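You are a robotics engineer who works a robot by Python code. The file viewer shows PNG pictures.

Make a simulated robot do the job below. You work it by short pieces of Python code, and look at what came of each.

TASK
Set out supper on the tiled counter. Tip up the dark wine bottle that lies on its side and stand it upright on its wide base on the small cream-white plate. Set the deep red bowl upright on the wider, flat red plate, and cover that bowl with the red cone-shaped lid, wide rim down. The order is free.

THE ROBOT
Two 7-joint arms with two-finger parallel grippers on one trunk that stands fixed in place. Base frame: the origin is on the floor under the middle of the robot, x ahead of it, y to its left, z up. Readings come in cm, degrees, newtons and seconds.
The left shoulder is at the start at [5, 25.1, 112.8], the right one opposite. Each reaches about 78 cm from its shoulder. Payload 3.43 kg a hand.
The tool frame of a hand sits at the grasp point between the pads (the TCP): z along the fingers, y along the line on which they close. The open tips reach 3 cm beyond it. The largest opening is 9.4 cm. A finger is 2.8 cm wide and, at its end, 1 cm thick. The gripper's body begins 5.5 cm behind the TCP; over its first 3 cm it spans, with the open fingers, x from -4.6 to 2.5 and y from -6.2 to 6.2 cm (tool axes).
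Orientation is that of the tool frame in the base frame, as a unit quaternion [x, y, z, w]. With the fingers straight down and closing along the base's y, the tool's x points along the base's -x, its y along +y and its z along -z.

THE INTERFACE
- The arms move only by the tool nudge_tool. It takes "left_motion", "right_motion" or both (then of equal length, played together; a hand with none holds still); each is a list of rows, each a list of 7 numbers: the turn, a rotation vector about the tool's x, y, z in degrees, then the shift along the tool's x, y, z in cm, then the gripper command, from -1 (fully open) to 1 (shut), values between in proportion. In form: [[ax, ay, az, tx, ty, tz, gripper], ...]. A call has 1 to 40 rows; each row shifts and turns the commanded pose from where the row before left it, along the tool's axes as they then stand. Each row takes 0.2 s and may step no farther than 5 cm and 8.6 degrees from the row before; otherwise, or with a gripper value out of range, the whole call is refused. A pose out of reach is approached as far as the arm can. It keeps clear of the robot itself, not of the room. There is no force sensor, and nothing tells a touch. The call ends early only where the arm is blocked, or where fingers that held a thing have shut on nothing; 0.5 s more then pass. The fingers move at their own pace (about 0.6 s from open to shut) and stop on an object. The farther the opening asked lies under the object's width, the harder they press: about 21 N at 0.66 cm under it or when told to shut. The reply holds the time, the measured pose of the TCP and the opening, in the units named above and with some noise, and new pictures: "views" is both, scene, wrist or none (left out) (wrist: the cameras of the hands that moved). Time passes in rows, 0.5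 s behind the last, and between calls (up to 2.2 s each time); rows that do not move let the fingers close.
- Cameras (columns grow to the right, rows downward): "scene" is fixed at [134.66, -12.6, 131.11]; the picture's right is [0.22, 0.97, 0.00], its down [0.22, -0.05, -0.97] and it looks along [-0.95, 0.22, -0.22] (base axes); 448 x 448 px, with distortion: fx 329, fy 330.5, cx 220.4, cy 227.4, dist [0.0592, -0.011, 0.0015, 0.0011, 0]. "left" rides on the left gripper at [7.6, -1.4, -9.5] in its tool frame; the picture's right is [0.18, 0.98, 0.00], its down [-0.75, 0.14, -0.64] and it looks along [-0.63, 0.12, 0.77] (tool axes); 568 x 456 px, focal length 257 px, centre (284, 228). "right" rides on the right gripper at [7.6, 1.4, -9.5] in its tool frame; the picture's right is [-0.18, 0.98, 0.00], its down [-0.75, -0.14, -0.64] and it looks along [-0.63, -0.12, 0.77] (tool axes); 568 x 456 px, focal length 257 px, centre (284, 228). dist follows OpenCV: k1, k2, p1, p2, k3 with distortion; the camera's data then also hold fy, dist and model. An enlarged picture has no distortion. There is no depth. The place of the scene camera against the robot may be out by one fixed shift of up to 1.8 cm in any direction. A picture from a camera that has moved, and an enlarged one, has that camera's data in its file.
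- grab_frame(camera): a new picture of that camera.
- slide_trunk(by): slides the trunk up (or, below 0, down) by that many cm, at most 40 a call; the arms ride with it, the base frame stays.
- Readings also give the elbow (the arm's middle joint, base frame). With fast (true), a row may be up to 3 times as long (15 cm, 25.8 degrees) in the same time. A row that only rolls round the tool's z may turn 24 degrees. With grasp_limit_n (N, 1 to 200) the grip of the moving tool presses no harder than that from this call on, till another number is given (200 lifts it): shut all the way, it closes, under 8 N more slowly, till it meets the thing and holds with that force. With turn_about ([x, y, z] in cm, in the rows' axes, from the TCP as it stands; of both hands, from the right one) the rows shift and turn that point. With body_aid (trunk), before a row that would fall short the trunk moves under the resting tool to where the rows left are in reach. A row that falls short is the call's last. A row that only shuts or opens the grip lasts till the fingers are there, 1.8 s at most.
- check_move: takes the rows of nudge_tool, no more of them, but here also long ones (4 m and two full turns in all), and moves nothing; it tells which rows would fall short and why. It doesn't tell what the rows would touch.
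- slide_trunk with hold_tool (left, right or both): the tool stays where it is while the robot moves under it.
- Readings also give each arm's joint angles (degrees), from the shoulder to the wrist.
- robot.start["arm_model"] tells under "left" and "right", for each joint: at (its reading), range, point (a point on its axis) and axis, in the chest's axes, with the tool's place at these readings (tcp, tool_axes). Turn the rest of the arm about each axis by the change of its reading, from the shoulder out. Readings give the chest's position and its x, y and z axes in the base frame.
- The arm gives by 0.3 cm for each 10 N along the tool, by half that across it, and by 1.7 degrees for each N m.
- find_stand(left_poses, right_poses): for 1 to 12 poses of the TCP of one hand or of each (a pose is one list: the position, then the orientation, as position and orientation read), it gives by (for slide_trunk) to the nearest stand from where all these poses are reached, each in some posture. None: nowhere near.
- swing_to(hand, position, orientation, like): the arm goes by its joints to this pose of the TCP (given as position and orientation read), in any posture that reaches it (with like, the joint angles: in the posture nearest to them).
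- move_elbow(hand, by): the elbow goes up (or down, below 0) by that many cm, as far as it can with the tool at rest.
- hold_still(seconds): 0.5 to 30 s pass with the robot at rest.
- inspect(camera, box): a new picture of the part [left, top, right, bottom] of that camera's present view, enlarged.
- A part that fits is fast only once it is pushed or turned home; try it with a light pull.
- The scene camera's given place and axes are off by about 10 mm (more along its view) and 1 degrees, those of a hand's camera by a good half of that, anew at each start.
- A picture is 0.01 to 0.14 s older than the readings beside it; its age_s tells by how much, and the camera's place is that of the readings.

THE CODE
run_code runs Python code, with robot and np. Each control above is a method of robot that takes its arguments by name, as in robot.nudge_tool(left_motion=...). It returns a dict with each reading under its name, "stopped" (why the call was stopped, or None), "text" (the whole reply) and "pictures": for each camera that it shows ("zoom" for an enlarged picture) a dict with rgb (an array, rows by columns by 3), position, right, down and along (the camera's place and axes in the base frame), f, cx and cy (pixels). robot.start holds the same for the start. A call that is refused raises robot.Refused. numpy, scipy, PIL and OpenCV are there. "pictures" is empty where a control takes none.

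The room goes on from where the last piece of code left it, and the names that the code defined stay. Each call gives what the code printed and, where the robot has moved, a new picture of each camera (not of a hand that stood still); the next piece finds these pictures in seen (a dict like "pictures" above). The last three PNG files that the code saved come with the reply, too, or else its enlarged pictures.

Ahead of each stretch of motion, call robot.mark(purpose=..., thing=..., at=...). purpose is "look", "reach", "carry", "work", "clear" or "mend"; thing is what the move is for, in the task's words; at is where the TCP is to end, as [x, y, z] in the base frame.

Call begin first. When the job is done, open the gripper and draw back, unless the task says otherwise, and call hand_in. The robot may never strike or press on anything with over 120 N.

Request:
begin()

```text
The code runs in /workdir/runs/start0.
time_s: 0.0
left_position: [19.79, 27.85, 125.2]
left_orientation: [0.0, 1.0, 0.0, 0.0]
left_grip_width: 9.4
left_joint angles: [17.5, 133.1, 35.5, 115.0, -24.4, 108.2, -135.3]
left_elbow: [0.28, 46.18, 133.42]
right_position: [48.45, -36.23, 120.26]
right_orientation: [0.002, 1.0, 0.0, 0.0]
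right_grip_width: 9.39
right_joint angles: [134.7, 40.6, -116.6, 62.3, -62.9, 109.2, -161.5]
right_elbow: [22.48, -43.25, 128.78]
trunk travel left (down, up): [-34.3, 8.8]
chest position: [0.01, 0.01, 112.83]
chest axes: [[1.0, 0.0, 0.0], [0.0, 1.0, 0.0], [0.0, 0.0, 1.0]]
at 0 s; pictures: scene, right, left
```

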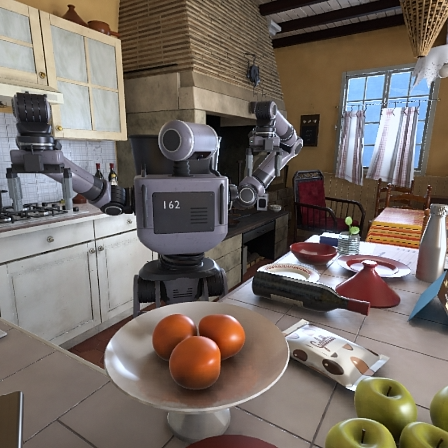

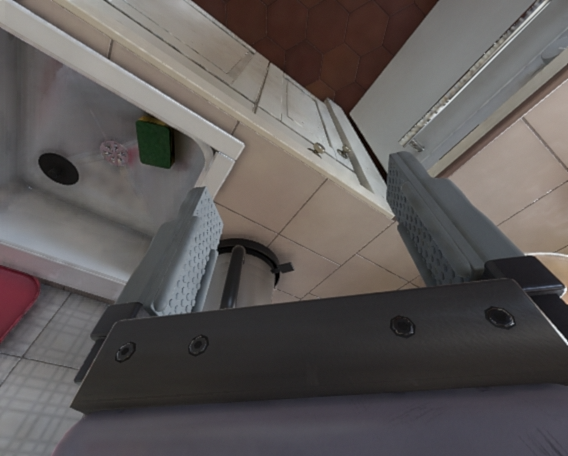

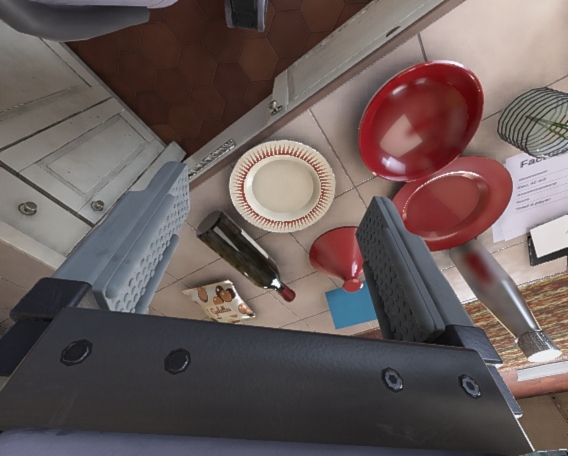

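```python
s=robot.start
print(s.keys())
for k,v in s.items():
    if k!='pictures': print(k,v)
for k,p in s['pictures'].items():
    print(k,{a:(b if a!='rgb' else b.shape) for a,b in p.items()})
r=robot.inspect(camera='scene',box=[240,190,448,398]); Z1=r['pictures']['zoom']
print({a:(b if a!='rgb' else b.shape) for a,b in Z1.items()})
r=robot.inspect(camera='left',box=[170,120,400,350]); Z2=r['pictures']['zoom']
r=robot.inspect(camera='left',box=[330,40,568,278]); Z3=r['pictures']['zoom']
```

```text
dict_keys(['stopped', 'text', 'time_s', 'left_position', 'left_orientation', 'left_grip_width', 'left_joint angles', 'left_elbow', 'right_position', 'right_orientation', 'right_grip_width', 'right_joint angles', 'right_elbow', 'trunk travel left (down, up)', 'chest position', 'chest axes', 'pictures', 'arm_model'])
stopped None
text time_s: 0.0
left_position: [19.79, 27.85, 125.2]
left_orientation: [0.0, 1.0, 0.0, 0.0]
left_grip_width: 9.4
left_joint angles: [17.5, 133.1, 35.5, 115.0, -24.4, 108.2, -135.3]
left_elbow: [0.28, 46.18, 133.42]
right_position: [48.45, -36.23, 120.26]
right_orientation: [0.002, 1.0, 0.0, 0.0]
right_grip_width: 9.39
right_joint angles: [134.7, 40.6, -116.6, 62.3, -62.9, 109.2, -161.5]
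right_elbow: [22.48, -43.25, 128.78]
trunk travel left (down, up): [-34.3, 8.8]
chest position: [0.01, 0.01, 112.83]
chest axes: [[1.0, 0.0, 0.0], [0.0, 1.0, 0.0], [0.0, 0.0, 1.0]]
time_s 0.0
left_position [19.79, 27.85, 125.2]
left_orientation [0.0, 1.0, 0.0, 0.0]
left_grip_width 9.4
left_joint angles [17.5, 133.1, 35.5, 115.0, -24.4, 108.2, -135.3]
left_elbow [0.28, 46.18, 133.42]
right_position [48.45, -36.23, 120.26]
right_orientation [0.002, 1.0, 0.0, 0.0]
right_grip_width 9.39
right_joint angles [134.7, 40.6, -116.6, 62.3, -62.9, 109.2, -161.5]
right_elbow [22.48, -43.25, 128.78]
trunk travel left (down, up) [-34.3, 8.8]
chest position [0.01, 0.01, 112.83]
chest axes [[1.0, 0.0, 0.0], [0.0, 1.0, 0.0], [0.0, 0.0, 1.0]]
arm_model {'left': {'at': [17.46, 133.08, 35.48, 115.04, -24.45, 108.18, -135.3], 'range': [[-66.0, 170.0], [-23.0, 147.0], [-147.0, 147.0], [2.0, 144.0], [-164.0, 164.0], [-115.0, 115.0], [-172.0, 172.0]], 'point': [[5.0, 18.67, 0.0], [5.0, 25.11, 0.0], [3.17, 31.64, 5.82], [0.2, 46.06, 20.69], [6.6, 40.89, 25.29], [19.83, 27.8, 31.4], [19.83, 27.8, 25.9]], 'axis': [[0.0, -1.0, 0.0], [0.9539, 0.0, 0.3], [0.2049, -0.7304, -0.6515], [0.7321, 0.5562, -0.3933], [-0.6753, 0.6683, -0.3121], [0.7034, 0.7108, -0.0001], [0.0001, 0.0001, 1.0]], 'slides': [False, False, False, False, False, False, False], 'tcp': [19.83, 27.8, 12.4], 'tool_axes': [[-1.0, 0.0, 0.0001], [0.0, 1.0, -0.0001], [-0.0001, -0.0001, -1.0]]}, 'right': {'at': [134.72, 40.59, -116.59, 62.33, -62.87, 109.19, -161.45], 'range': [[-66.0, 170.0], [-23.0, 147.0], [-147.0, 147.0], [2.0, 144.0], [-164.0, 164.0], [-115.0, 115.0], [-172.0, 172.0]], 'point': [[5.0, -18.67, 0.0], [5.0, -25.11, 0.0], [9.82, -30.92, 4.77], [22.52, -43.12, 16.08], [31.05, -42.15, 19.98], [48.59, -36.29, 26.42], [48.59, -36.29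, 20.92]], 'axis': [[0.0, -1.0, 0.0], [0.7036, 0.0, -0.7106], [0.5396, -0.6506, 0.5343], [-0.4222, 0.34, 0.8404], [0.8957, 0.2992, 0.3289], [-0.3167, 0.9485, -0.0002], [0.0003, -0.0001, -1.0]], 'slides': [False, False, False, False, False, False, False], 'tcp': [48.6, -36.29, 7.42], 'tool_axes': [[-1.0, 0.0015, -0.0003], [0.0015, 1.0, -0.0001], [0.0003, -0.0001, -1.0]]}}
scene {'position': array([134.66, -12.6 , 131.11]), 'right': array([0.2227, 0.9749, 0.    ]), 'down': array([ 0.2178, -0.0498, -0.9747]), 'along': array([-0.9502,  0.2171, -0.2235]), 'f': 329.0, 'cx': 220.4, 'cy': 227.4, 'fy': 330.5, 'dist': array([ 0.0592, -0.011 ,  0.0015,  0.0011,  0.    ]), 'model': 'radial', 'age_s': 0.054, 'rgb': (448, 448, 3)}
right {'position': array([ 40.99, -34.95, 129.61]), 'right': array([ 1.855e-01,  9.826e-01, -1.000e-04]), 'down': array([ 0.753 , -0.1421,  0.6425]), 'along': array([ 0.6314, -0.1194, -0.7662]), 'f': 256.9, 'cx': 284.0, 'cy': 228.0, 'age_s': 0.029, 'rgb': (456, 568, 3)}
left {'position': array([ 12.19,  26.32, 134.66]), 'right': array([-1.840e-01,  9.829e-01,  4.000e-04]), 'down': array([0.7541, 0.1409, 0.6414]), 'along': array([ 0.6304,  0.1184, -0.7673]), 'f': 256.9, 'cx': 284.0, 'cy': 228.0, 'age_s': 0.032, 'rgb': (456, 568, 3)}
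{'position': array([134.66, -12.6 , 131.11]), 'right': array([0.2227, 0.9749, 0.    ]), 'down': array([ 0.2178, -0.0498, -0.9747]), 'along': array([-0.9502,  0.2171, -0.2235]), 'f': 721.7, 'cx': -39.5, 'cy': 81.5, 'age_s': 0.054, 'rgb': (448, 448, 3)}
at 0 s; pictures: 002_zoom.png, 003_zoom.png, 004_zoom.png
```

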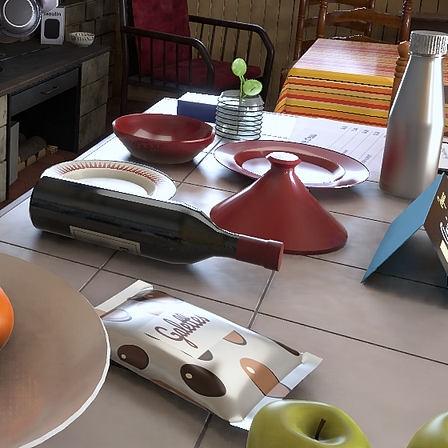

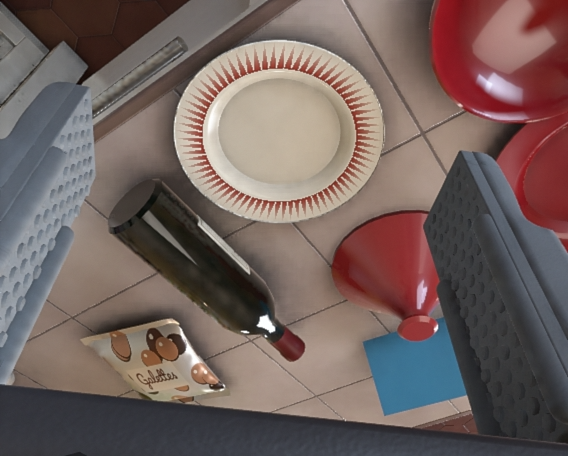

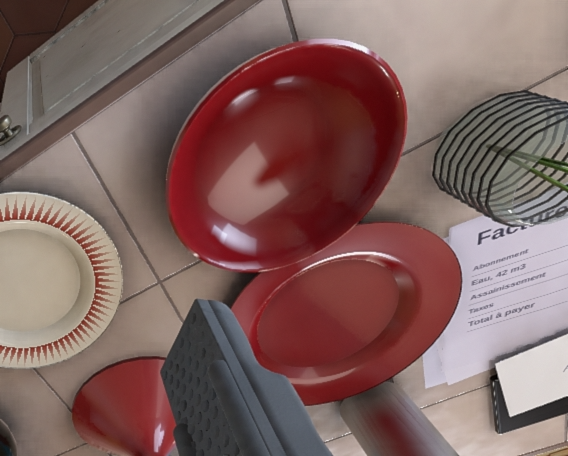

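```python
from PIL import Image, ImageDraw
import cv2
from scipy.spatial.transform import Rotation as Rot
from scipy.optimize import least_squares
def ray(p,u,v):
    f=p['f']; fy=p.get('fy',f)
    x=(u-p['cx'])/f; y=(v-p['cy'])/fy
    if 'dist' in p:
        K=np.array([[f,0,p['cx']],[0,fy,p['cy']],[0,0,1.]])
        x,y=cv2.undistortPoints(np.array([[[u,v]]],float),K,np.array(p['dist']))[0,0]
    d=np.array(p['right'])*x+np.array(p['down'])*y+np.array(p['along'])
    return np.array(p['position'],float),d/np.linalg.norm(d)
def proj(p,X):
    X=np.atleast_2d(X)-p['position']
    z=X@p['along']; x=X@p['right']/z; y=X@p['down']/z
    if 'dist' in p:
        k1,k2,p1,p2,k3=p['dist']; r2=x*x+y*y; k=1+k1*r2+k2*r2*r2+k3*r2**3
        x,y=x*k+2*p1*x*y+p2*(r2+2*x*x), y*k+p1*(r2+2*y*y)+2*p2*x*y
    return np.stack([x*p['f']+p['cx'],y*p.get('fy',p['f'])+p['cy']],1)
def onz(p,u,v,z):
    o,d=ray(p,u,v); return o+d*(z-o[2])/d[2]
def tri(*obs):
    A=np.zeros((3,3));b=np.zeros(3);R=[]
    for p,u,v in obs:
        o,d=ray(p,u,v);M=np.eye(3)-np.outer(d,d);A+=M;b+=M@o;R.append((o,M))
    X=np.linalg.solve(A,b)
    return X,[round(float(np.linalg.norm(M@(X-o))),2) for o,M in R]
def save(p,name,scale=2,pts=None,grid=50):
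    im=Image.fromarray(p['rgb']).resize((p['rgb'].shape[1]*scale,p['rgb'].shape[0]*scale),Image.LANCZOS)
    d=ImageDraw.Draw(im)
    if grid:
        for x in range(0,p['rgb'].shape[1],grid):
            d.line([((x+.5)*scale,0),((x+.5)*scale,8)],fill=(0,255,0)); d.text(((x+.5)*scale+2,8),str(x),fill=(0,255,0))
            for y in range(0,p['rgb'].shape[0],grid):
                d.ellipse([(x+.5)*scale-1,(y+.5)*scale-1,(x+.5)*scale+1,(y+.5)*scale+1],fill=(0,255,0))
        for y in range(0,p['rgb'].shape[0],grid):
            d.text((10,(y+.5)*scale-5),str(y),fill=(0,255,0))
    if pts is not None:
        for P,c in pts:
            for u,v in proj(p,P):
                u=(u+.5)*scale;v=(v+.5)*scale
                d.ellipse([u-1.2,v-1.2,u+1.2,v+1.2],fill=c)
    im.save(name)
np.set_printoptions(precision=2,suppress=True)
def zoom(c,b): return robot.inspect(camera=c,box=b)['pictures']['zoom']
Za=zoom('scene',[245,230,335,320]); Zb=zoom('scene',[325,235,415,325]); Zc=zoom('scene',[280,220,350,290])
save(Za,'a.png');save(Zb,'b.png');save(Zc,'c.png')
```

```text
at 0 s; pictures: a.png, b.png, c.png
```

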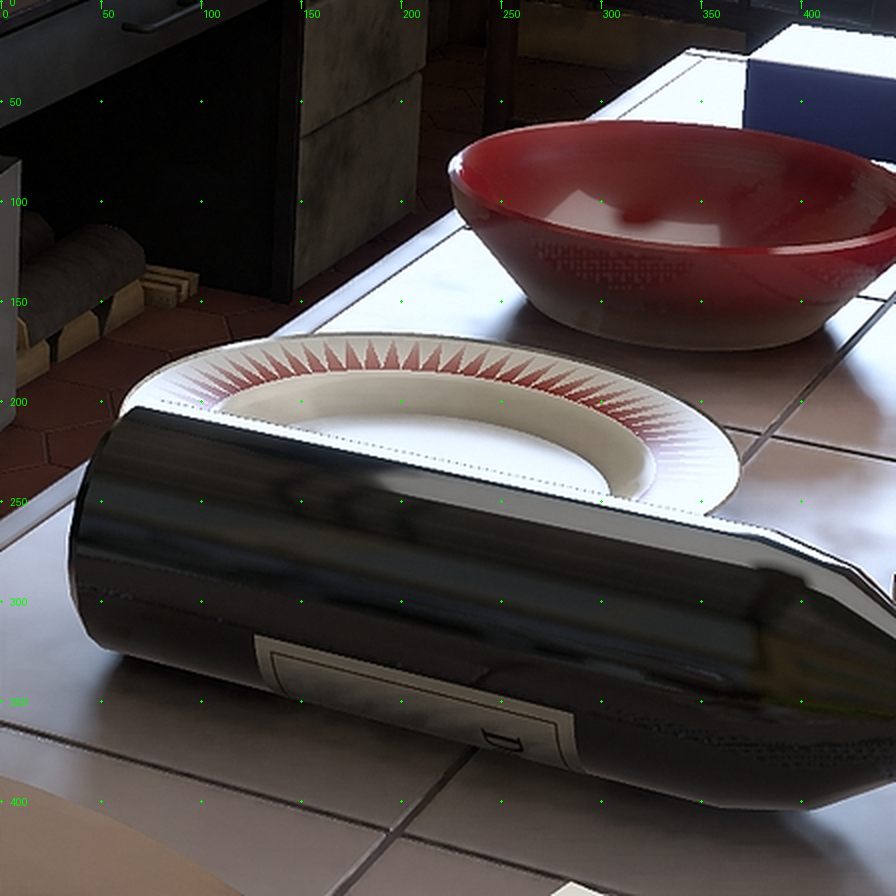

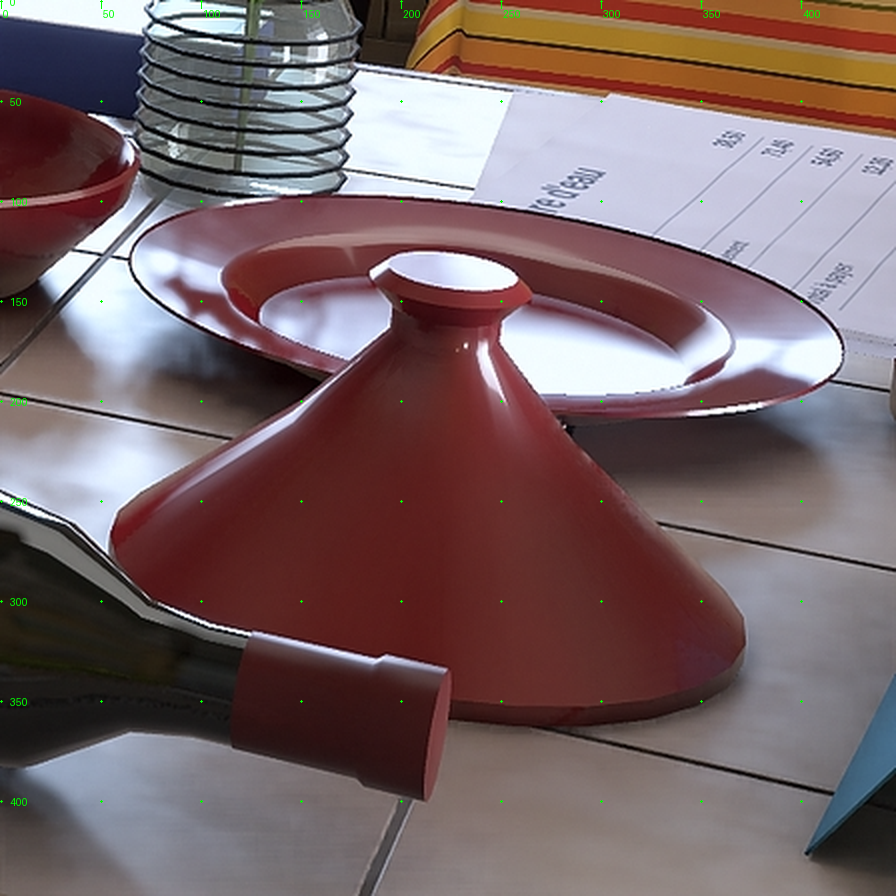

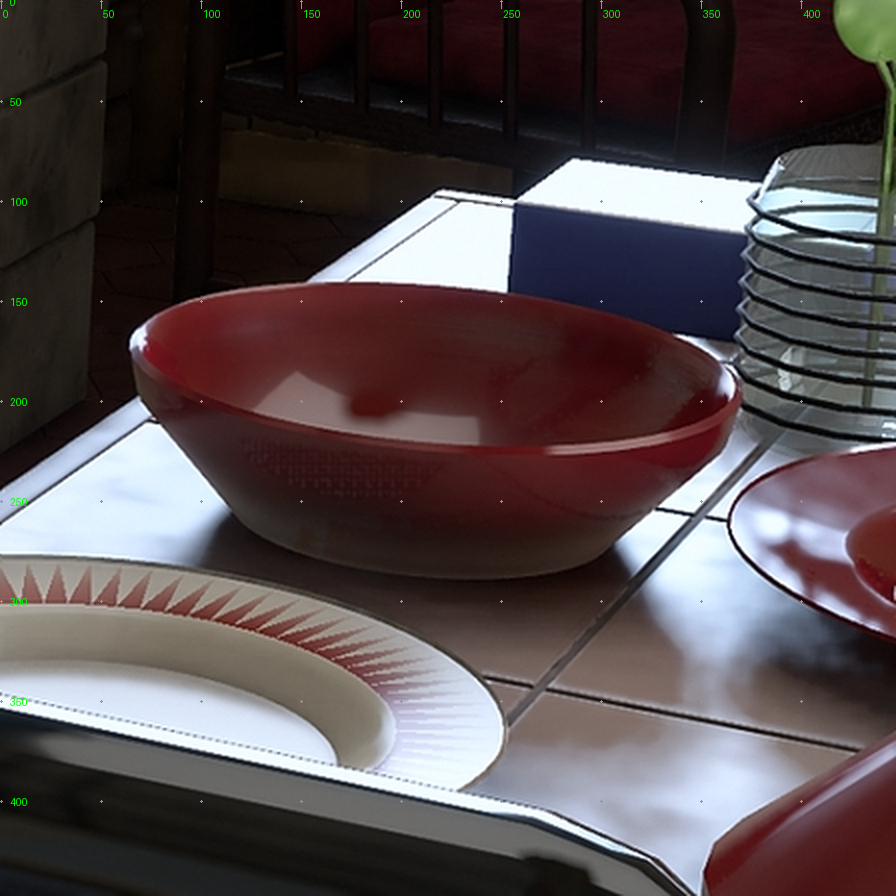

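```python
save(Z2,'a.png');save(Z3,'b.png');save(Z1,'c.png')
```

```text
at 0 s; pictures: a.png, b.png, c.png
```

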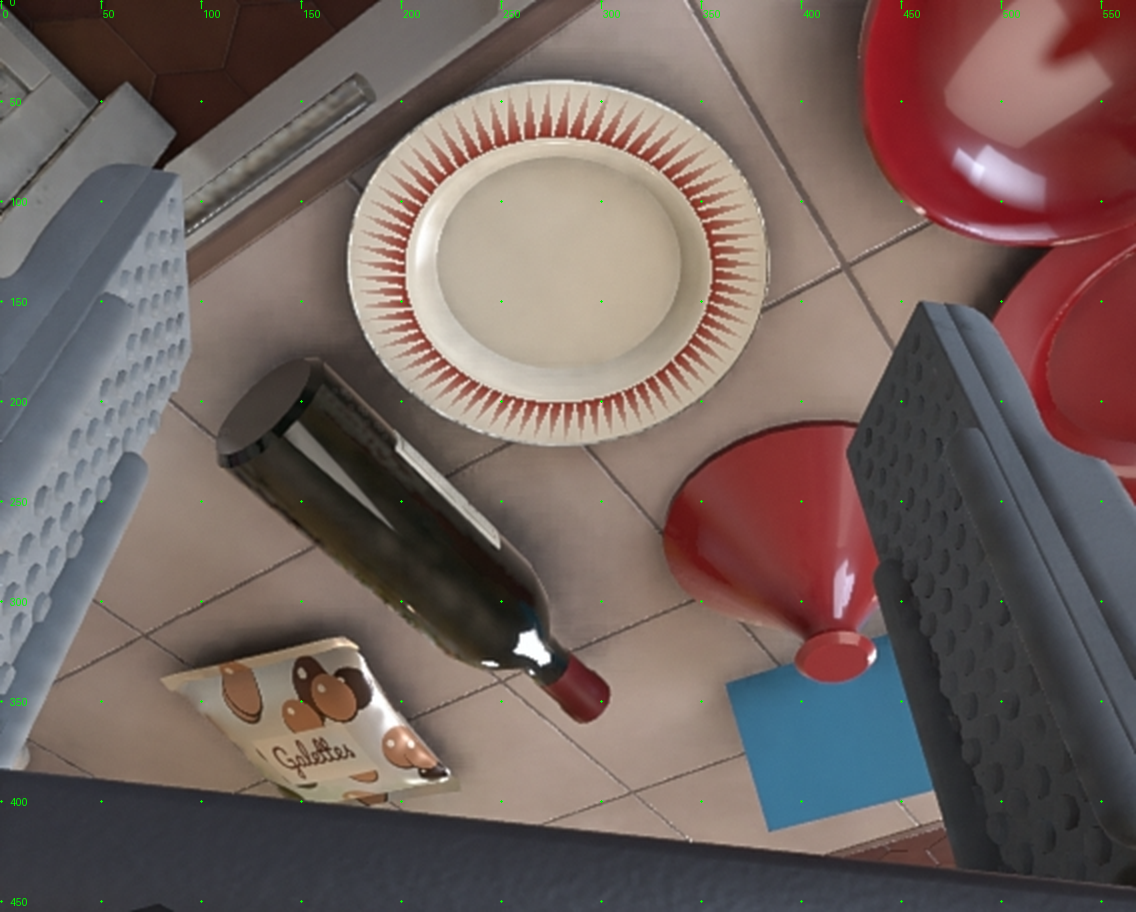

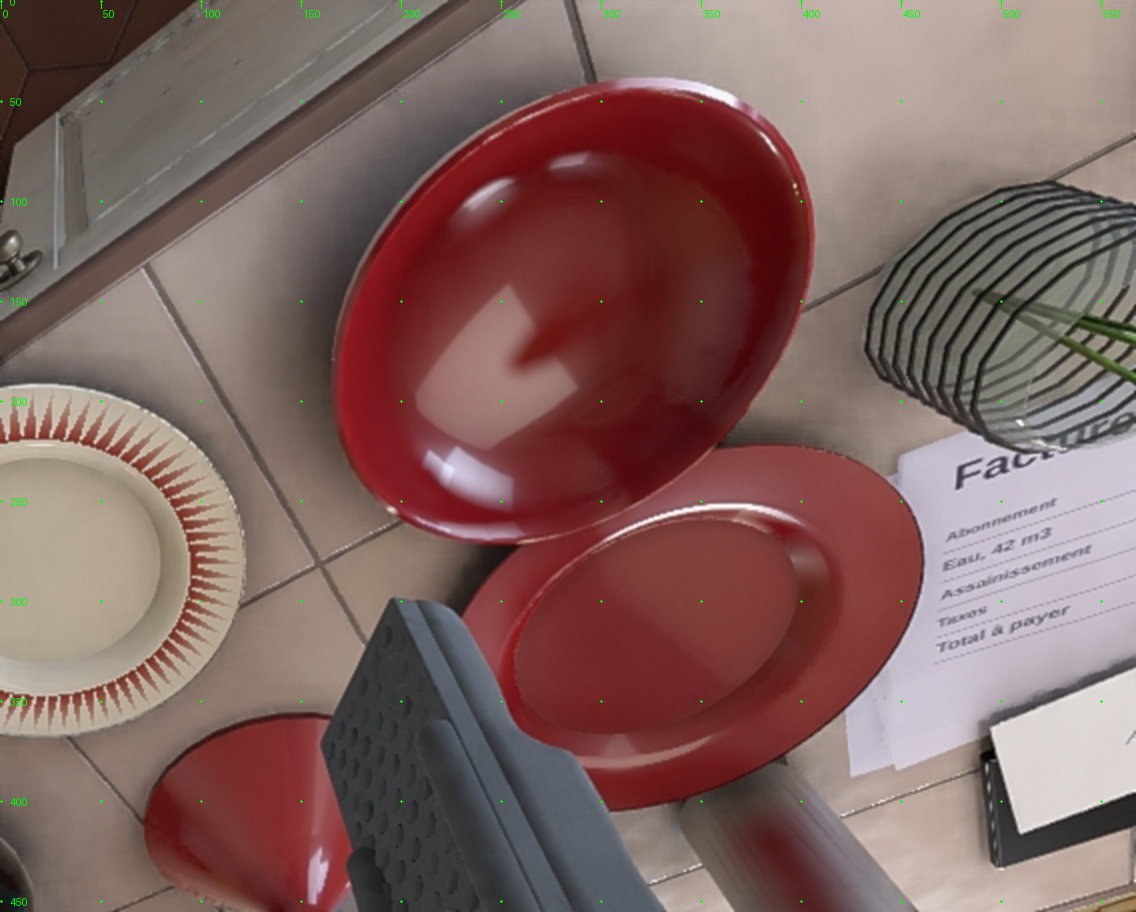

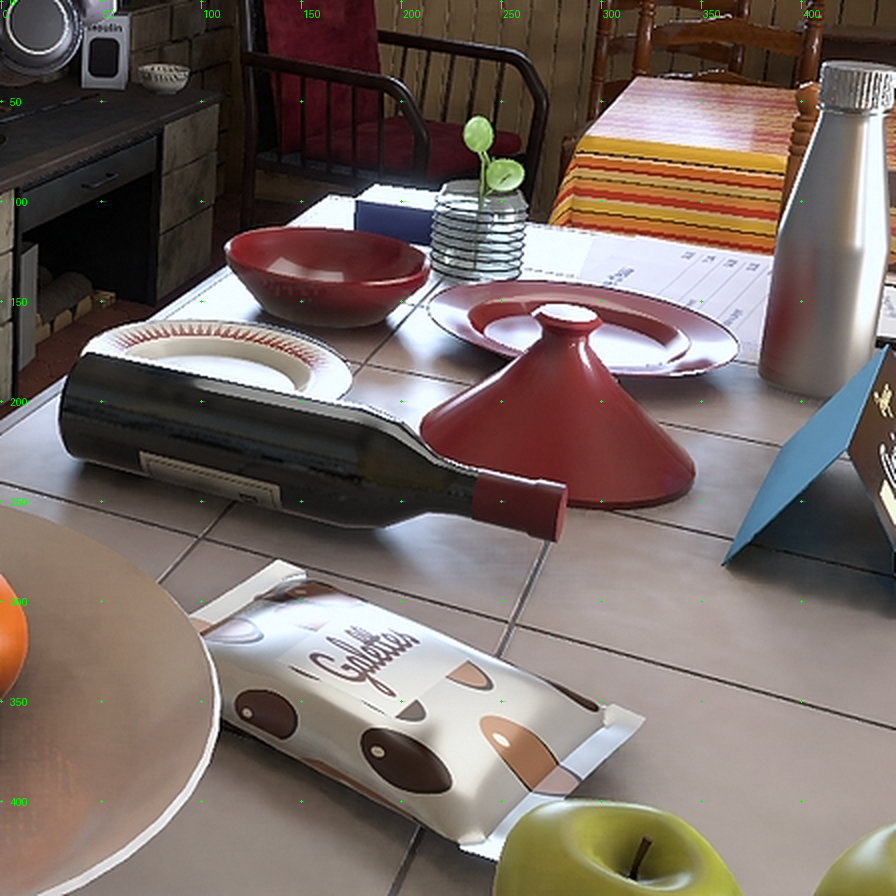

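```python
def H(p,u,v): return (p,u/2-.5,v/2-.5)
print('knob',tri(H(Z2,836,660),H(Zb,450,270)))
print('card',tri(H(Z2,727,686),H(Zb,807,853)))
print('tile',tri(H(Z2,846,266),H(Zc,540,689)))
print('tile',tri(H(Z2,632,792),H(Z1,512,625)))
print('tile',tri(H(Z2,497,678),H(Z1,512,625)))
print('pack',tri(H(Z2,163,680),H(Z1,190,613)),tri(H(Z2,345,637),H(Z1,277,560)),tri(H(Z2,458,790),H(Z1,645,717)))
print('cap',tri(H(Z2,592,702),H(Z1,560,512)))
def fitcirc(obs,x0,fixz=None):
    def res(x):
        out=[]
        z=x[2] if fixz is None else fixz
        th=np.linspace(0,2*np.pi,1500)
        C=np.stack([x[0]+x[3]*np.cos(th),x[1]+x[3]*np.sin(th),z+0*th],1)
        for p,pts in obs:
            uv=proj(p,C); c=uv.mean(0)
            dist=np.linalg.norm(np.array([x[0],x[1],z])-p['position'])
            for u,v in pts:
                q=np.array([u/2-.5,v/2-.5]); i=np.argmin(np.linalg.norm(uv[:-1]-q,axis=1))
                t=uv[i+1]-uv[i]; t/=np.linalg.norm(t); e=q-uv[i]
                out.append((t[0]*e[1]-t[1]*e[0])*dist/p['f'])
        return np.array(out)
    r=least_squares(res,x0,diff_step=1e-4)
    return r.x,np.std(r.fun).round(3)
wp=[(Z2,[(348,265),(560,80),(769,262),(560,445),(400,143),(700,130),(700,398),(420,397)]),(Za,[(121,412),(200,356),(370,332),(560,352),(700,410),(739,465),(705,513)])]
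print('white plate',fitcirc(wp,[38,31,92,9]))
bw=[(Z3,[(333,390),(390,215),(500,120),(650,78),(780,140),(815,240),(770,375),(660,490),(500,543),(390,508)]),(Zc,[(131,345),(200,298),(360,282),(550,300),(690,340),(740,390),(690,432),(560,450),(400,445),(250,418),(160,380)])]
print('bowl',fitcirc(bw,[25,50,96,9]))
rp=[(Z3,[(465,610),(520,547),(780,444),(880,470),(923,560),(890,665),(800,745),(700,793),(620,809)]),(Zb,[(131,260),(180,212),(330,195),(540,210),(720,255),(820,310),(843,355),(800,397),(650,418),(300,366),(190,322)])]
print('red plate',fitcirc(rp,[38,62,92,11]))
ld=[(Z2,[(665,540),(690,480),(750,440),(820,422),(855,423)]),(Zb,[(109,550),(746,645),(720,688),(650,717),(560,727),(470,722)])]
print('lid',fitcirc(ld,[55,45,91,9]))
```

```text
knob (array([54.73, 49.73, 99.71]), [0.23, 0.23])
card (array([70.82, 49.34, 89.84]), [0.05, 0.05])
tile (array([36.26, 45.81, 89.43]), [0.4, 0.4])
tile (array([74.14, 38.48, 92.95]), [5.68, 5.68])
tile (array([73.65, 33.21, 89.63]), [0.51, 0.51])
pack (array([73.88, 12.46, 93.23]), [2.39, 2.39]) (array([67.92, 22.33, 91.85]), [0.44, 0.44]) (array([85.27, 31.84, 91.92]), [0.44, 0.44])
cap (array([69.46, 39.08, 93.61]), [0.21, 0.21])
white plate (array([38.77, 31.3 , 91.6 , 10.38]), np.float64(0.333))
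bowl (array([22.03, 49.41, 94.46,  9.11]), np.float64(0.33))
red plate (array([36.63, 64.96, 91.81, 11.86]), np.float64(0.191))
lid (array([54.52, 49.87, 89.72,  8.83]), np.float64(0.149))
at 0 s; pictures: none, as the robot has not moved
```

```python
L0=s['pictures']['left']; S0=s['pictures']['scene']
def pose(r,h='left'): return np.array(r[h+'_position'],float),Rot.from_quat(r[h+'_orientation'])
p0,R0=pose(s)
F=np.array([[x,y,z] for x in(-1.4,0,1.4) for y in(-4.7,4.7) for z in (3,2,1,0,-1,-2,-3,-4,-5.5)])
save(L0,'a.png',pts=[(p0+R0.apply(F),(255,255,0))])
Zd=zoom('scene',[330,190,448,330]); save(Zd,'b.png')
Ze=zoom('left',[420,200,568,380]); save(Ze,'c.png')
print('steel cap',tri(H(Z1,858,70),(L0,545,355)))
print('steel base',onz(*H(Z1,820,378),89.6),'vase',onz(*H(Z1,478,275),89.6))
```

```text
steel cap (array([ 47.75,  77.95, 114.59]), [0.47, 0.47])
steel base [46.75 79.47 89.6 ] vase [16.76 69.29 89.6 ]
at 0 s; pictures: a.png, b.png, c.png
```

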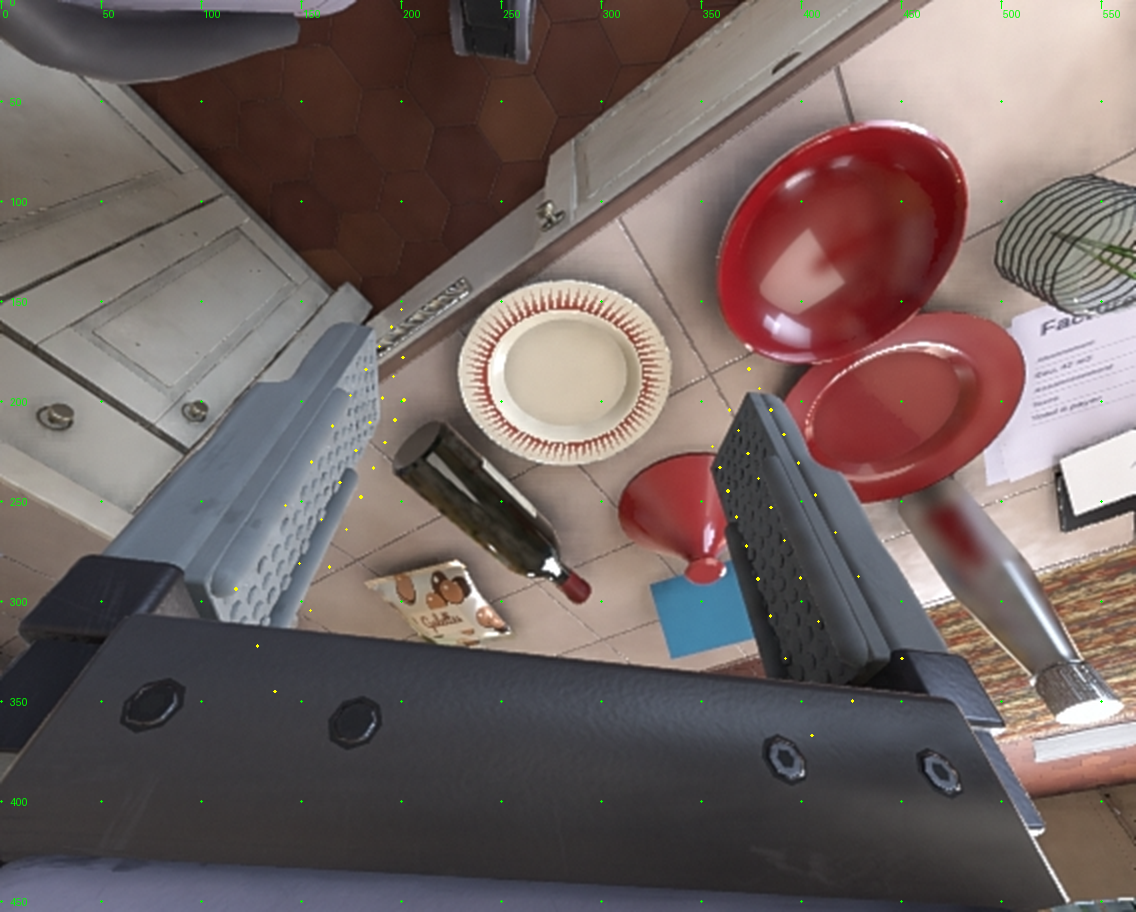

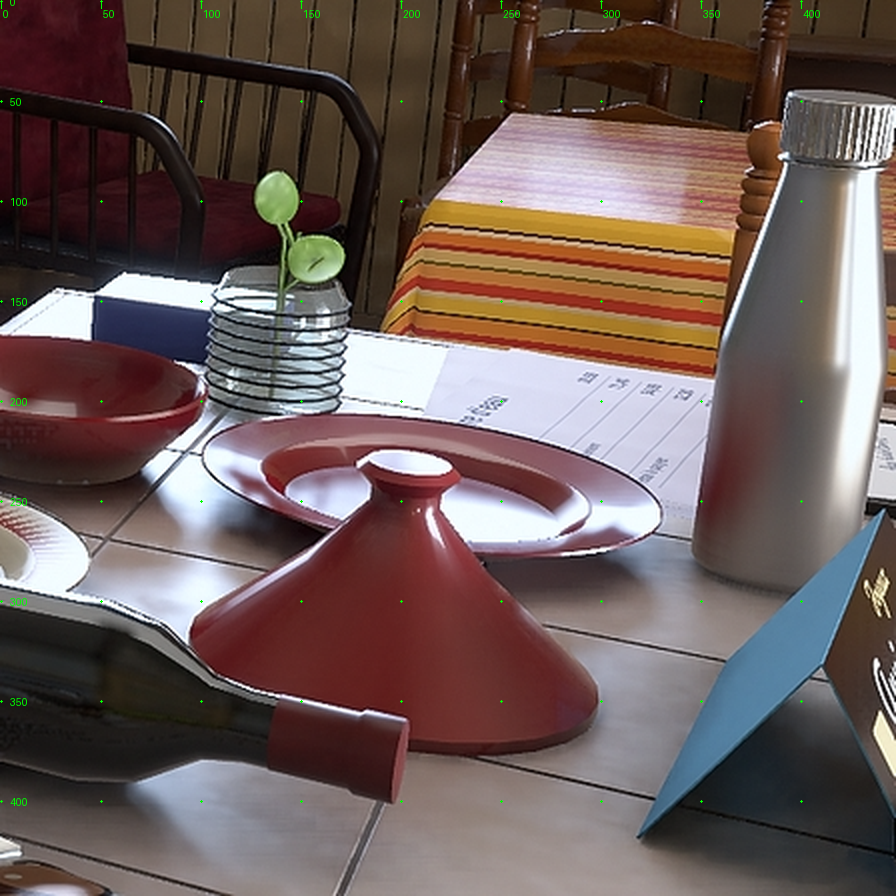

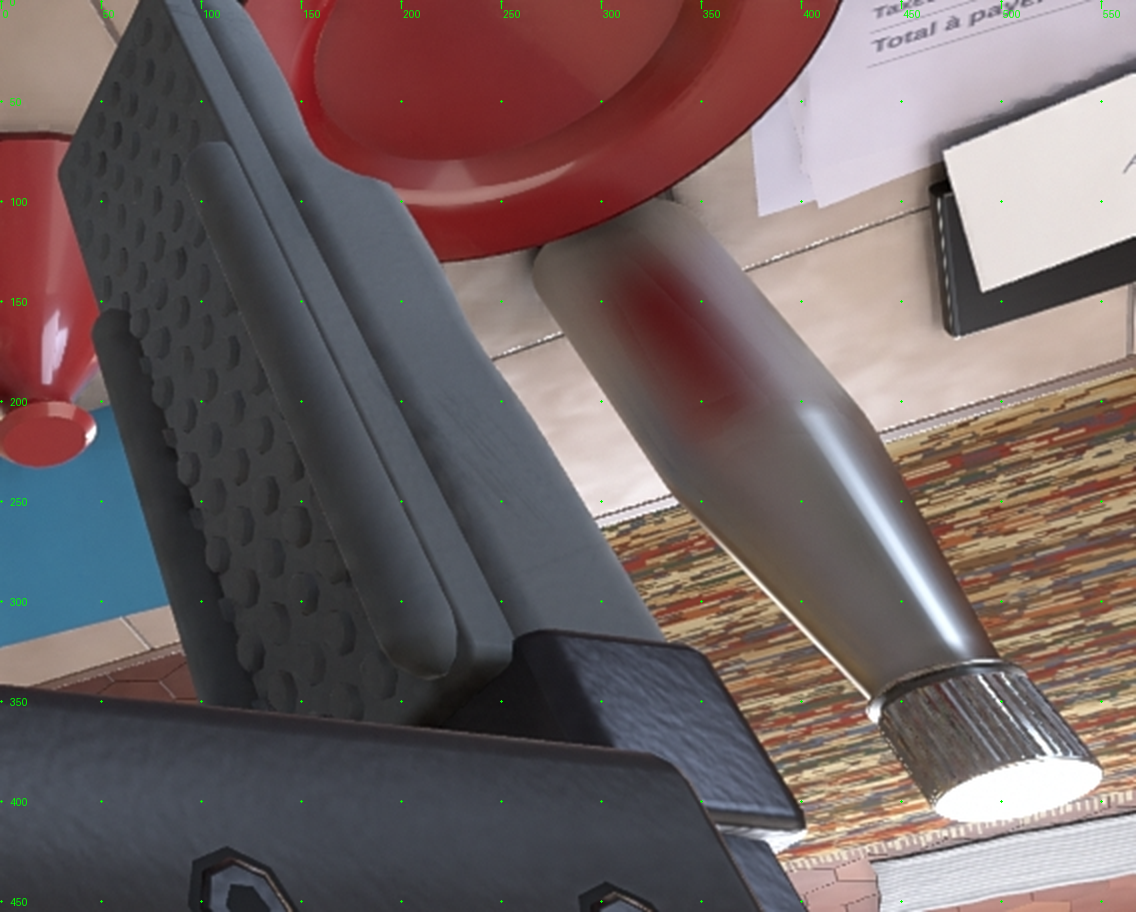

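```python
def corr(p,e):
    q=dict(p); M=np.stack([p['right'],p['down'],p['along']],1)
    q['position']=p['position']+M@e[:3]
    M2=M@Rot.from_rotvec(np.radians(e[3:6])).as_matrix()
    q['right'],q['down'],q['along']=M2.T
    return q
def is_scene(p): return p['position'][0]>120
def circ_res(p,pts,c):
    # pts in 2x display coords; residual in cm normal to curve (Sampson)
    pts=np.array(pts,float)/2-.5
    def g(uv):
        d=np.outer((uv[:,0]-p['cx'])/p['f'],p['right'])+np.outer((uv[:,1]-p['cy'])/p['f'],p['down'])+p['along']
        n=np.array([0,0,1.]) if len(c)<6 else np.array([c[4],c[5],1.])
        t=((np.array(c[:3])-p['position'])@n)/(d@n)
        X=p['position']+d*t[:,None]
        return np.linalg.norm(X-np.array(c[:3]),axis=1)-c[3]
    g0=g(pts); gu=(g(pts+[.1,0])-g0)*10; gv=(g(pts+[0,.1])-g0)*10
    dist=(np.array(c[:3])-p['position'])@p['along']
    return g0/np.hypot(gu,gv)*dist/p['f']
CIR={'wp':[wp,[38.8,31.3,91.6,10.4]],'bw':[bw,[22,49.4,94.5,9.1]],'rp':[rp,[36.6,65,91.8,11.9]],'ld':[ld,[54.5,49.9,89.7,8.8]]}
PTS={'knob':[[(Z2,836,660),(Zb,450,270)],False],'card':[[(Z2,727,686),(Zb,807,853)],False],'t1':[[(Z2,846,266),(Zc,540,689)],True],
 't2':[[(Z2,497,678),(Z1,512,625)],True],'pk1':[[(Z2,345,637),(Z1,277,560)],False],'t3':[[(Z2,145,635),(Za,392,833)],True],'steel':[[(Ze,1018,790),(Zd,845,96)],False]}
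print(tri(*[H(*o) for o in PTS['t3'][0]]))
FING=[(Z2,p0,R0,9.4,[(1,-1,178,175),(-1,-1,190,355),(1,1,920,302),(-1,1,847,455)])]
def BA(verbose=True):
    global ES,EL,ZC,SOL,FP
    x0=[np.zeros(12),[89.6,1.1,0.,3.]]
    for k in CIR: x0.append(CIR[k][1])
    for k in PTS: x0.append(tri(*[H(*o) for o in PTS[k][0]])[0])
    x0=np.concatenate(x0)
    def res(x,det=False):
        es,el=x[:6],x[6:12]; C=lambda p:corr(p,es if is_scene(p) else el)
        out={'prior':np.r_[es[:3]/1.2,es[3:]/.7,el[:3]/.4,el[3:]/.4,(x[13]-1.1)/.3,x[14]/.2,(x[15]-3)/.1]}
        i=16;sol={}
        for k in CIR:
            n=len(CIR[k][1]);c=x[i:i+n];i+=n;sol[k]=c
            out[k]=np.concatenate([circ_res(C(p),pts,c)/.06 for p,pts in CIR[k][0]])
        for k in PTS:
            X=x[i:i+3];i+=3;sol[k]=X;o=[]
            for p,u,v in PTS[k][0]:
                q=C(p);o+=list((proj(q,X)[0]-[u/2-.5,v/2-.5])*((X-q['position'])@q['along'])/p['f']/.08)
            if PTS[k][1]: o.append((X[2]-x[12])/.03)
            out[k]=np.array(o)
        o=[]
        for p,pp,RR,w,l in FING:
            q=C(p)
            for sx,sy,u,v in l:
                X=pp+RR.apply([sx*x[13],sy*(w/2+x[14]),x[15]])
                o+=list((proj(q,X)[0]-[u/2-.5,v/2-.5])*((X-q['position'])@q['along'])/p['f']/(.12 if is_scene(p) else .05))
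        out['fing']=np.array(o)
        if det: return out,sol
        return np.concatenate(list(out.values()))
    r=least_squares(res,x0,loss='soft_l1')
    out,SOL=res(r.x,True); ES,EL,ZC,FP=r.x[:6],r.x[6:12],r.x[12],r.x[13:16]
    sd=np.sqrt(np.diag(np.linalg.inv(r.jac.T@r.jac)))
    if verbose:
        print('ES',ES,'EL',EL,'ZC',round(ZC,2),'+-',sd[12].round(2),'FP',FP,'sd first',sd[16:20])
        for k in out: print(k,SOL.get(k),'rms',np.sqrt(np.mean(out[k]**2)).round(2))
def CC(p): return corr(p,ES if is_scene(p) else EL)
BA()
```

```text
(array([68.45, 13.53, 94.4 ]), [4.01, 4.01])
ES [ 10.44 -30.26 120.03   0.01   0.07  -0.06] EL [ 0.32 -0.63  0.53  0.12  0.12 -0.18] ZC 132.33 +- 1.18 FP [1.38 0.15 2.98] sd first [0.71 0.16 1.14 0.25]
prior None rms 26.74
wp [ 12.89  26.76 132.37   0.35] rms 0.09
bw [ 12.32  27.39 132.47   0.31] rms 0.05
rp [ 12.83  27.93 132.37   0.42] rms 0.07
ld [ 13.45  27.41 132.29   0.31] rms 0.1
knob [ 13.44  27.41 132.65] rms 0.03
card [ 14.02  27.4  132.29] rms 0.06
t1 [ 12.8   27.25 132.32] rms 0.21
t2 [ 14.11  26.83 132.32] rms 0.34
pk1 [ 13.91  26.45 132.36] rms 0.12
t3 [ 13.97  26.12 132.34] rms 1.14
steel [ 13.22  28.4  133.18] rms 0.07
fing None rms 0.25
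at 0 s; pictures: none, as the robot has not moved
```

```python
del PTS['t3']
BA()
for nm,o in [('a',(Za,392,833)),('b',(Z2,145,635)),('c',(Z2,497,678)),('d',(Z2,632,792)),('e',(Z2,846,266)),('f',(Zc,700,515))]:
    X=onz(*H(CC(o[0]),*o[1:]),ZC); print(nm,X,proj(CC(Z2),X)*2,proj(CC(Z1),X)*2)
```

```text
ES [-0.94 -0.75  0.48 -0.42 -0.29 -0.18] EL [ 0.48 -0.62  0.44  0.11 -0.47 -0.43] ZC 89.43 +- 0.63 FP [1.39 0.18 2.98] sd first [0.39 0.17 0.61 0.11]
prior None rms 0.87
wp [37.81 30.85 91.65 10.06] rms 0.54
bw [21.43 48.67 94.37  8.85] rms 0.9
rp [35.73 63.83 91.72 11.62] rms 1.29
ld [53.38 49.18 89.62  8.67] rms 1.29
knob [53.24 49.06 99.61] rms 0.84
card [69.4  48.82 89.67] rms 0.18
t1 [35.28 44.97 89.43] rms 0.12
t2 [72.15 32.79 89.44] rms 2.16
pk1 [66.64 21.97 91.71] rms 0.16
steel [ 46.56  76.75 114.43] rms 0.22
fing None rms 0.14
a [59.41 20.57 89.43] [[333.28 531.41]] [[199.21 537.58]]
b [72.09  8.19 89.43] [[144.15 633.88]] [[ 70.37 681.28]]
c [72.07 32.64 89.43] [[496.09 676.86]] [[501.15 624.87]]
d [84.79 45.47 89.43] [[631.06 790.83]] [[900.98 734.98]]
e [35.26 44.96 89.43] [[845.01 264.97]] [[363.1  364.02]]
f [23.14 57.11 89.43] [[1208.48   74.45]] [[417.78 305.3 ]]
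at 0 s; pictures: none, as the robot has not moved
```

```python
th=np.linspace(0,2*np.pi,90)
def ring(c,r,z,n=90):
    t=np.linspace(0,2*np.pi,n); return np.stack([c[0]+r*np.cos(t),c[1]+r*np.sin(t),z+0*t],1)
def profile(p,pts,c,zs):
    q=CC(p);P=np.array(pts,float);D=np.concatenate([np.linspace(P[i],P[i+1],20) for i in range(len(P)-1)])
    return np.array([min(np.linalg.norm(onz(*H(q,u,v),z)[:2]-c[:2]) for u,v in D) for z in zs])
zs=np.arange(0,5.1,.5)
print(zs)
print(profile(Zc,[(131,345),(135,388),(190,465),(235,520),(290,552),(370,572),(480,578)],SOL['bw'],ZC+zs))
print(profile(Zc,[(742,392),(737,422),(680,480),(610,552),(560,571),(480,578)],SOL['bw'],ZC+zs))
zs=np.arange(0,10.6,.5);print(zs)
print(profile(Zb,[(109,550),(112,520),(135,493),(300,402),(385,335),(393,308),(370,277),(385,260)],SOL['knob'],ZC+zs))
print(profile(Zb,[(720,688),(746,648),(745,620),(728,588),(600,465),(520,375),(500,340),(503,318),(533,296),(518,275)],SOL['knob'],ZC+zs))
CIR['wpw']=[[(Z2,[(438,262),(560,157),(681,262),(560,368)]),(Za,[(380,413),(450,420),(530,437),(590,465),(609,492)])],[37.8,30.8,90,6]]
CIR['rpw']=[[(Z3,[(514,665),(560,585),(700,518),(796,575),(760,660),(690,712),(590,733)]),(Zb,[(259,318),(290,287),(360,276),(560,300),(650,335),(686,375),(650,392),(580,396)])],[35.7,63.8,90,7]]
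BA()
Zf=zoom('left',[190,200,310,310]); save(Zf,'a.png')
Zg=zoom('scene',[245,235,375,365]); save(Zg,'b.png')
```

```text
[0.  0.5 1.  1.5 2.  2.5 3.  3.5 4.  4.5 5. ]
[5.41 6.14 6.56 6.97 7.36 7.73 8.1  8.46 8.73 8.8  8.87]
[5.43 6.14 6.5  6.85 7.21 7.56 7.92 8.28 8.64 8.88 8.92]
[ 0.   0.5  1.   1.5  2.   2.5  3.   3.5  4.   4.5  5.   5.5  6.   6.5
  7.   7.5  8.   8.5  9.   9.5 10.  10.5]
[8.61 8.61 8.35 7.8  7.25 6.7  6.15 5.6  5.04 4.49 3.94 3.5  3.08 2.67
 2.25 1.85 1.48 1.4  1.41 1.81 1.85 1.81]
[8.59 8.77 8.58 8.03 7.49 6.94 6.4  5.86 5.32 4.79 4.32 3.85 3.38 2.91
 2.44 2.07 1.76 1.59 1.6  1.96 2.09 1.9 ]
ES [-0.69 -0.76  0.98 -0.34 -0.37 -0.24] EL [ 0.46 -0.64  0.46  0.03 -0.38 -0.39] ZC 89.7 +- 0.72 FP [1.39 0.17 2.97] sd first [0.44 0.17 0.69 0.14]
prior None rms 0.85
wp [37.71 30.9  91.9  10.01] rms 0.55
bw [21.41 48.59 94.64  8.81] rms 0.91
rp [35.64 63.68 92.02 11.57] rms 1.33
ld [53.22 49.14 89.88  8.63] rms 1.31
wpw [37.79 30.93 90.3   5.97] rms 0.49
rpw [35.61 63.51 90.34  6.88] rms 2.82
knob [53.07 49.02 99.83] rms 0.83
card [69.17 48.8  89.95] rms 0.29
t1 [35.19 44.93 89.7 ] rms 0.04
t2 [71.94 32.84 89.7 ] rms 2.15
pk1 [66.45 22.07 91.92] rms 0.09
steel [ 46.4   76.55 114.62] rms 0.14
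fing None rms 0.14
at 0 s; pictures: a.png, b.png
```

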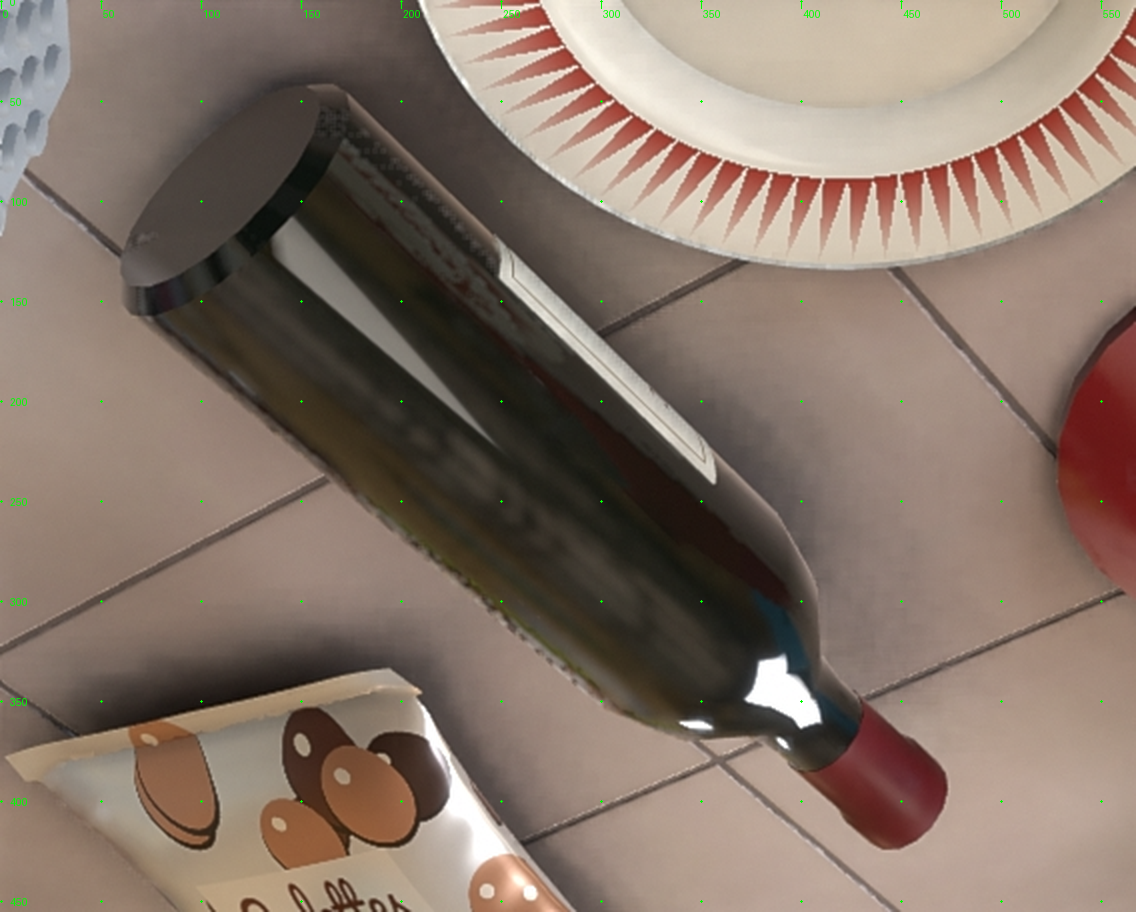

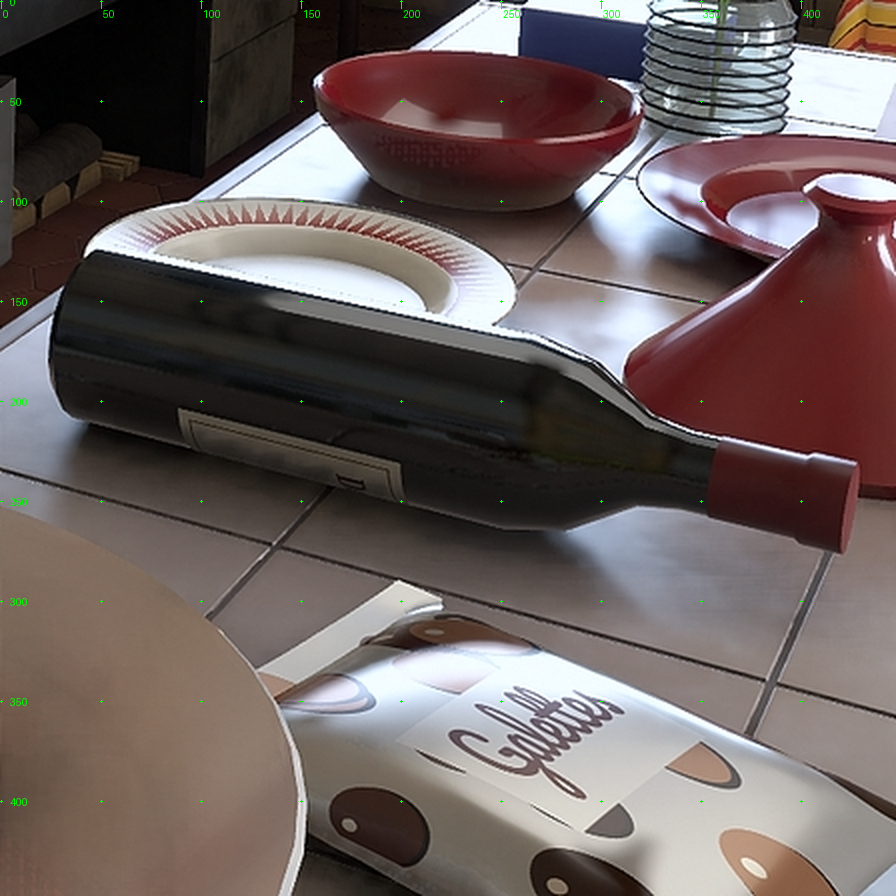

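```python
PTS['t2']=[[(Zf,717,759),(Zg,771,681)],True]; rpw=CIR.pop('rpw')
BA()
BOT=[(Zf,[(350,95),(495,235),(720,458),(775,513),(130,312),(330,478),(500,617),(610,708)]),(Zg,[(95,251),(300,292),(530,337),(75,419),(300,478),(500,529)])]
BEND=[(0,Zf,222,188),(1,Zg,851,507)]
def fitbot():
    def res(x):
        b=x[:3];u=np.array([np.cos(x[3]),np.sin(x[3]),0]);o=[]
        for p,pts in BOT:
            for uv in pts:
                O,d=ray(*H(CC(p),*uv));n=np.cross(d,u);n/=np.linalg.norm(n);o.append(abs((O-b)@n)-x[4])
        for k,p,a,c in BEND:
            O,d=ray(*H(CC(p),a,c));o+=list(np.cross(b+k*x[5]*u-O,d))
        return np.array(o)
    r=least_squares(res,[49,17,93.3,.8,3.7,30]);print('bottle',r.x,np.degrees(r.x[3]),np.std(r.fun));return r.x
BX=fitbot()
AM=s['arm_model']['left'];AX=np.array(AM['axis']);PT=np.array(AM['point']);Q0=np.array(AM['at']);RG=np.array(AM['range'])
def fk(q,cz=112.83):
    R=np.eye(3);t=np.zeros(3);pts=[]
    for i in range(7):
        pts.append(R@PT[i]+t+[0,0,cz])
        Ri=Rot.from_rotvec(AX[i]/np.linalg.norm(AX[i])*np.radians(q[i]-Q0[i])).as_matrix()
        t=t+R@(PT[i]-Ri@PT[i]);R=R@Ri
    return R@np.array(AM['tcp'])+t+[0,0,cz],R@np.array(AM['tool_axes']).T,np.array(pts)
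def ik(p,R,q0,cz=112.83,w=.003):
    def res(q):
        a,B,_=fk(q,cz);return np.r_[a-p,Rot.from_matrix(B@R.as_matrix().T).as_rotvec()*30,(q-q0)*w]
    r=least_squares(res,np.clip(q0,RG[:,0]+2.1,RG[:,1]-2.1),bounds=(RG[:,0]+2,RG[:,1]-2));return r.x,np.linalg.norm(r.fun[:6])
def frame(z,y):
    z=np.array(z,float);z/=np.linalg.norm(z);y=np.array(y,float);y-=z*(y@z);y/=np.linalg.norm(y)
    return Rot.from_matrix(np.stack([np.cross(y,z),y,z],1))
def hd(a): return np.array([np.cos(np.radians(a)),np.sin(np.radians(a)),0])
UP=np.array([0,0,1.])
def bowlpose(c,z0,az,tilt=35,r=8.5,h=4.0):
    e=hd(az);t=np.radians(tilt)
    return np.array([c[0],c[1],z0+h])+e*r,frame(-e*np.sin(t)-UP*np.cos(t),-e)
for az in(-100,-80,-60,-40,-20,0):
    p,R=bowlpose(SOL['bw'],ZC,az);q,e=ik(p,R,Q0);print('pick',az,q.round(),round(e,2),fk(q)[2][[3,5]].round().tolist())
    p,R=bowlpose(SOL['rp'],ZC+.6,az);q,e=ik(p,R,q);print('  place',az,q.round(),round(e,2),fk(q)[2][[3,5]].round().tolist())
```

```text
ES [-0.89 -0.67  0.47 -0.38 -0.31 -0.2 ] EL [ 0.47 -0.6   0.43  0.17 -0.41 -0.4 ] ZC 89.48 +- 0.63 FP [1.39 0.18 2.98] sd first [0.38 0.17 0.6  0.11]
prior None rms 0.84
wp [37.77 30.88 91.65 10.06] rms 0.54
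bw [21.39 48.7  94.38  8.85] rms 0.89
rp [35.69 63.86 91.73 11.62] rms 1.31
ld [53.34 49.22 89.61  8.68] rms 1.27
wpw [37.85 30.92 90.03  6.01] rms 0.51
knob [53.2 49.1 99.6] rms 0.9
card [69.36 48.87 89.65] rms 0.11
t1 [35.23 44.99 89.47] rms 0.35
t2 [72.18 33.08 89.49] rms 0.97
pk1 [66.59 22.01 91.67] rms 0.11
steel [ 46.54  76.77 114.45] rms 0.22
fing None rms 0.14
bottle [46.78 17.24 93.22  0.79  3.67 30.27] 45.46420486356971 0.06617732324474165
pick -100 [ -28.  114.    7.  142. -109.   90. -123.] 7.43 [[13.0, 52.0, 123.0], [26.0, 32.0, 108.0]]
  place -100 [ -10.  116.  -15.  118. -113.   69. -151.] 0.0 [[9.0, 52.0, 125.0], [32.0, 45.0, 110.0]]
pick -80 [ -31.  123.   10.  142.  -98.   87. -103.] 1.92 [[15.0, 50.0, 126.0], [27.0, 30.0, 109.0]]
  place -80 [ -33.  120.    7.  103. -100.   78. -140.] 0.0 [[15.0, 51.0, 125.0], [39.0, 45.0, 110.0]]
pick -60 [-31. 130.   8. 133. -85.  82. -95.] 0.0 [[17.0, 48.0, 128.0], [31.0, 32.0, 109.0]]
  place -60 [ -47.  130.   13.   84.  -82.   79. -134.] 0.0 [[21.0, 48.0, 125.0], [45.0, 47.0, 110.0]]
pick -40 [-33. 134.   5. 119. -71.  79. -94.] 0.0 [[18.0, 46.0, 129.0], [36.0, 36.0, 109.0]]
  place -40 [ -60.  138.   14.   60.  -65.   85. -134.] 0.0 [[25.0, 45.0, 122.0], [51.0, 51.0, 110.0]]
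pick -20 [-36. 134.   1. 105. -59.  80. -93.] 0.0 [[19.0, 46.0, 128.0], [40.0, 42.0, 109.0]]
  place -20 [ -64.  143.    0.   47.  -42.   87. -131.] 3.02 [[27.0, 43.0, 121.0], [51.0, 56.0, 111.0]]
pick 0 [-37. 131.  -3.  94. -49.  83. -89.] 0.0 [[18.0, 48.0, 127.0], [41.0, 49.0, 109.0]]
  place 0 [ -64.  139.    0.   42.  -36.   93. -120.] 6.53 [[26.0, 45.0, 121.0], [49.0, 60.0, 112.0]]
at 0 s; pictures: none, as the robot has not moved
```

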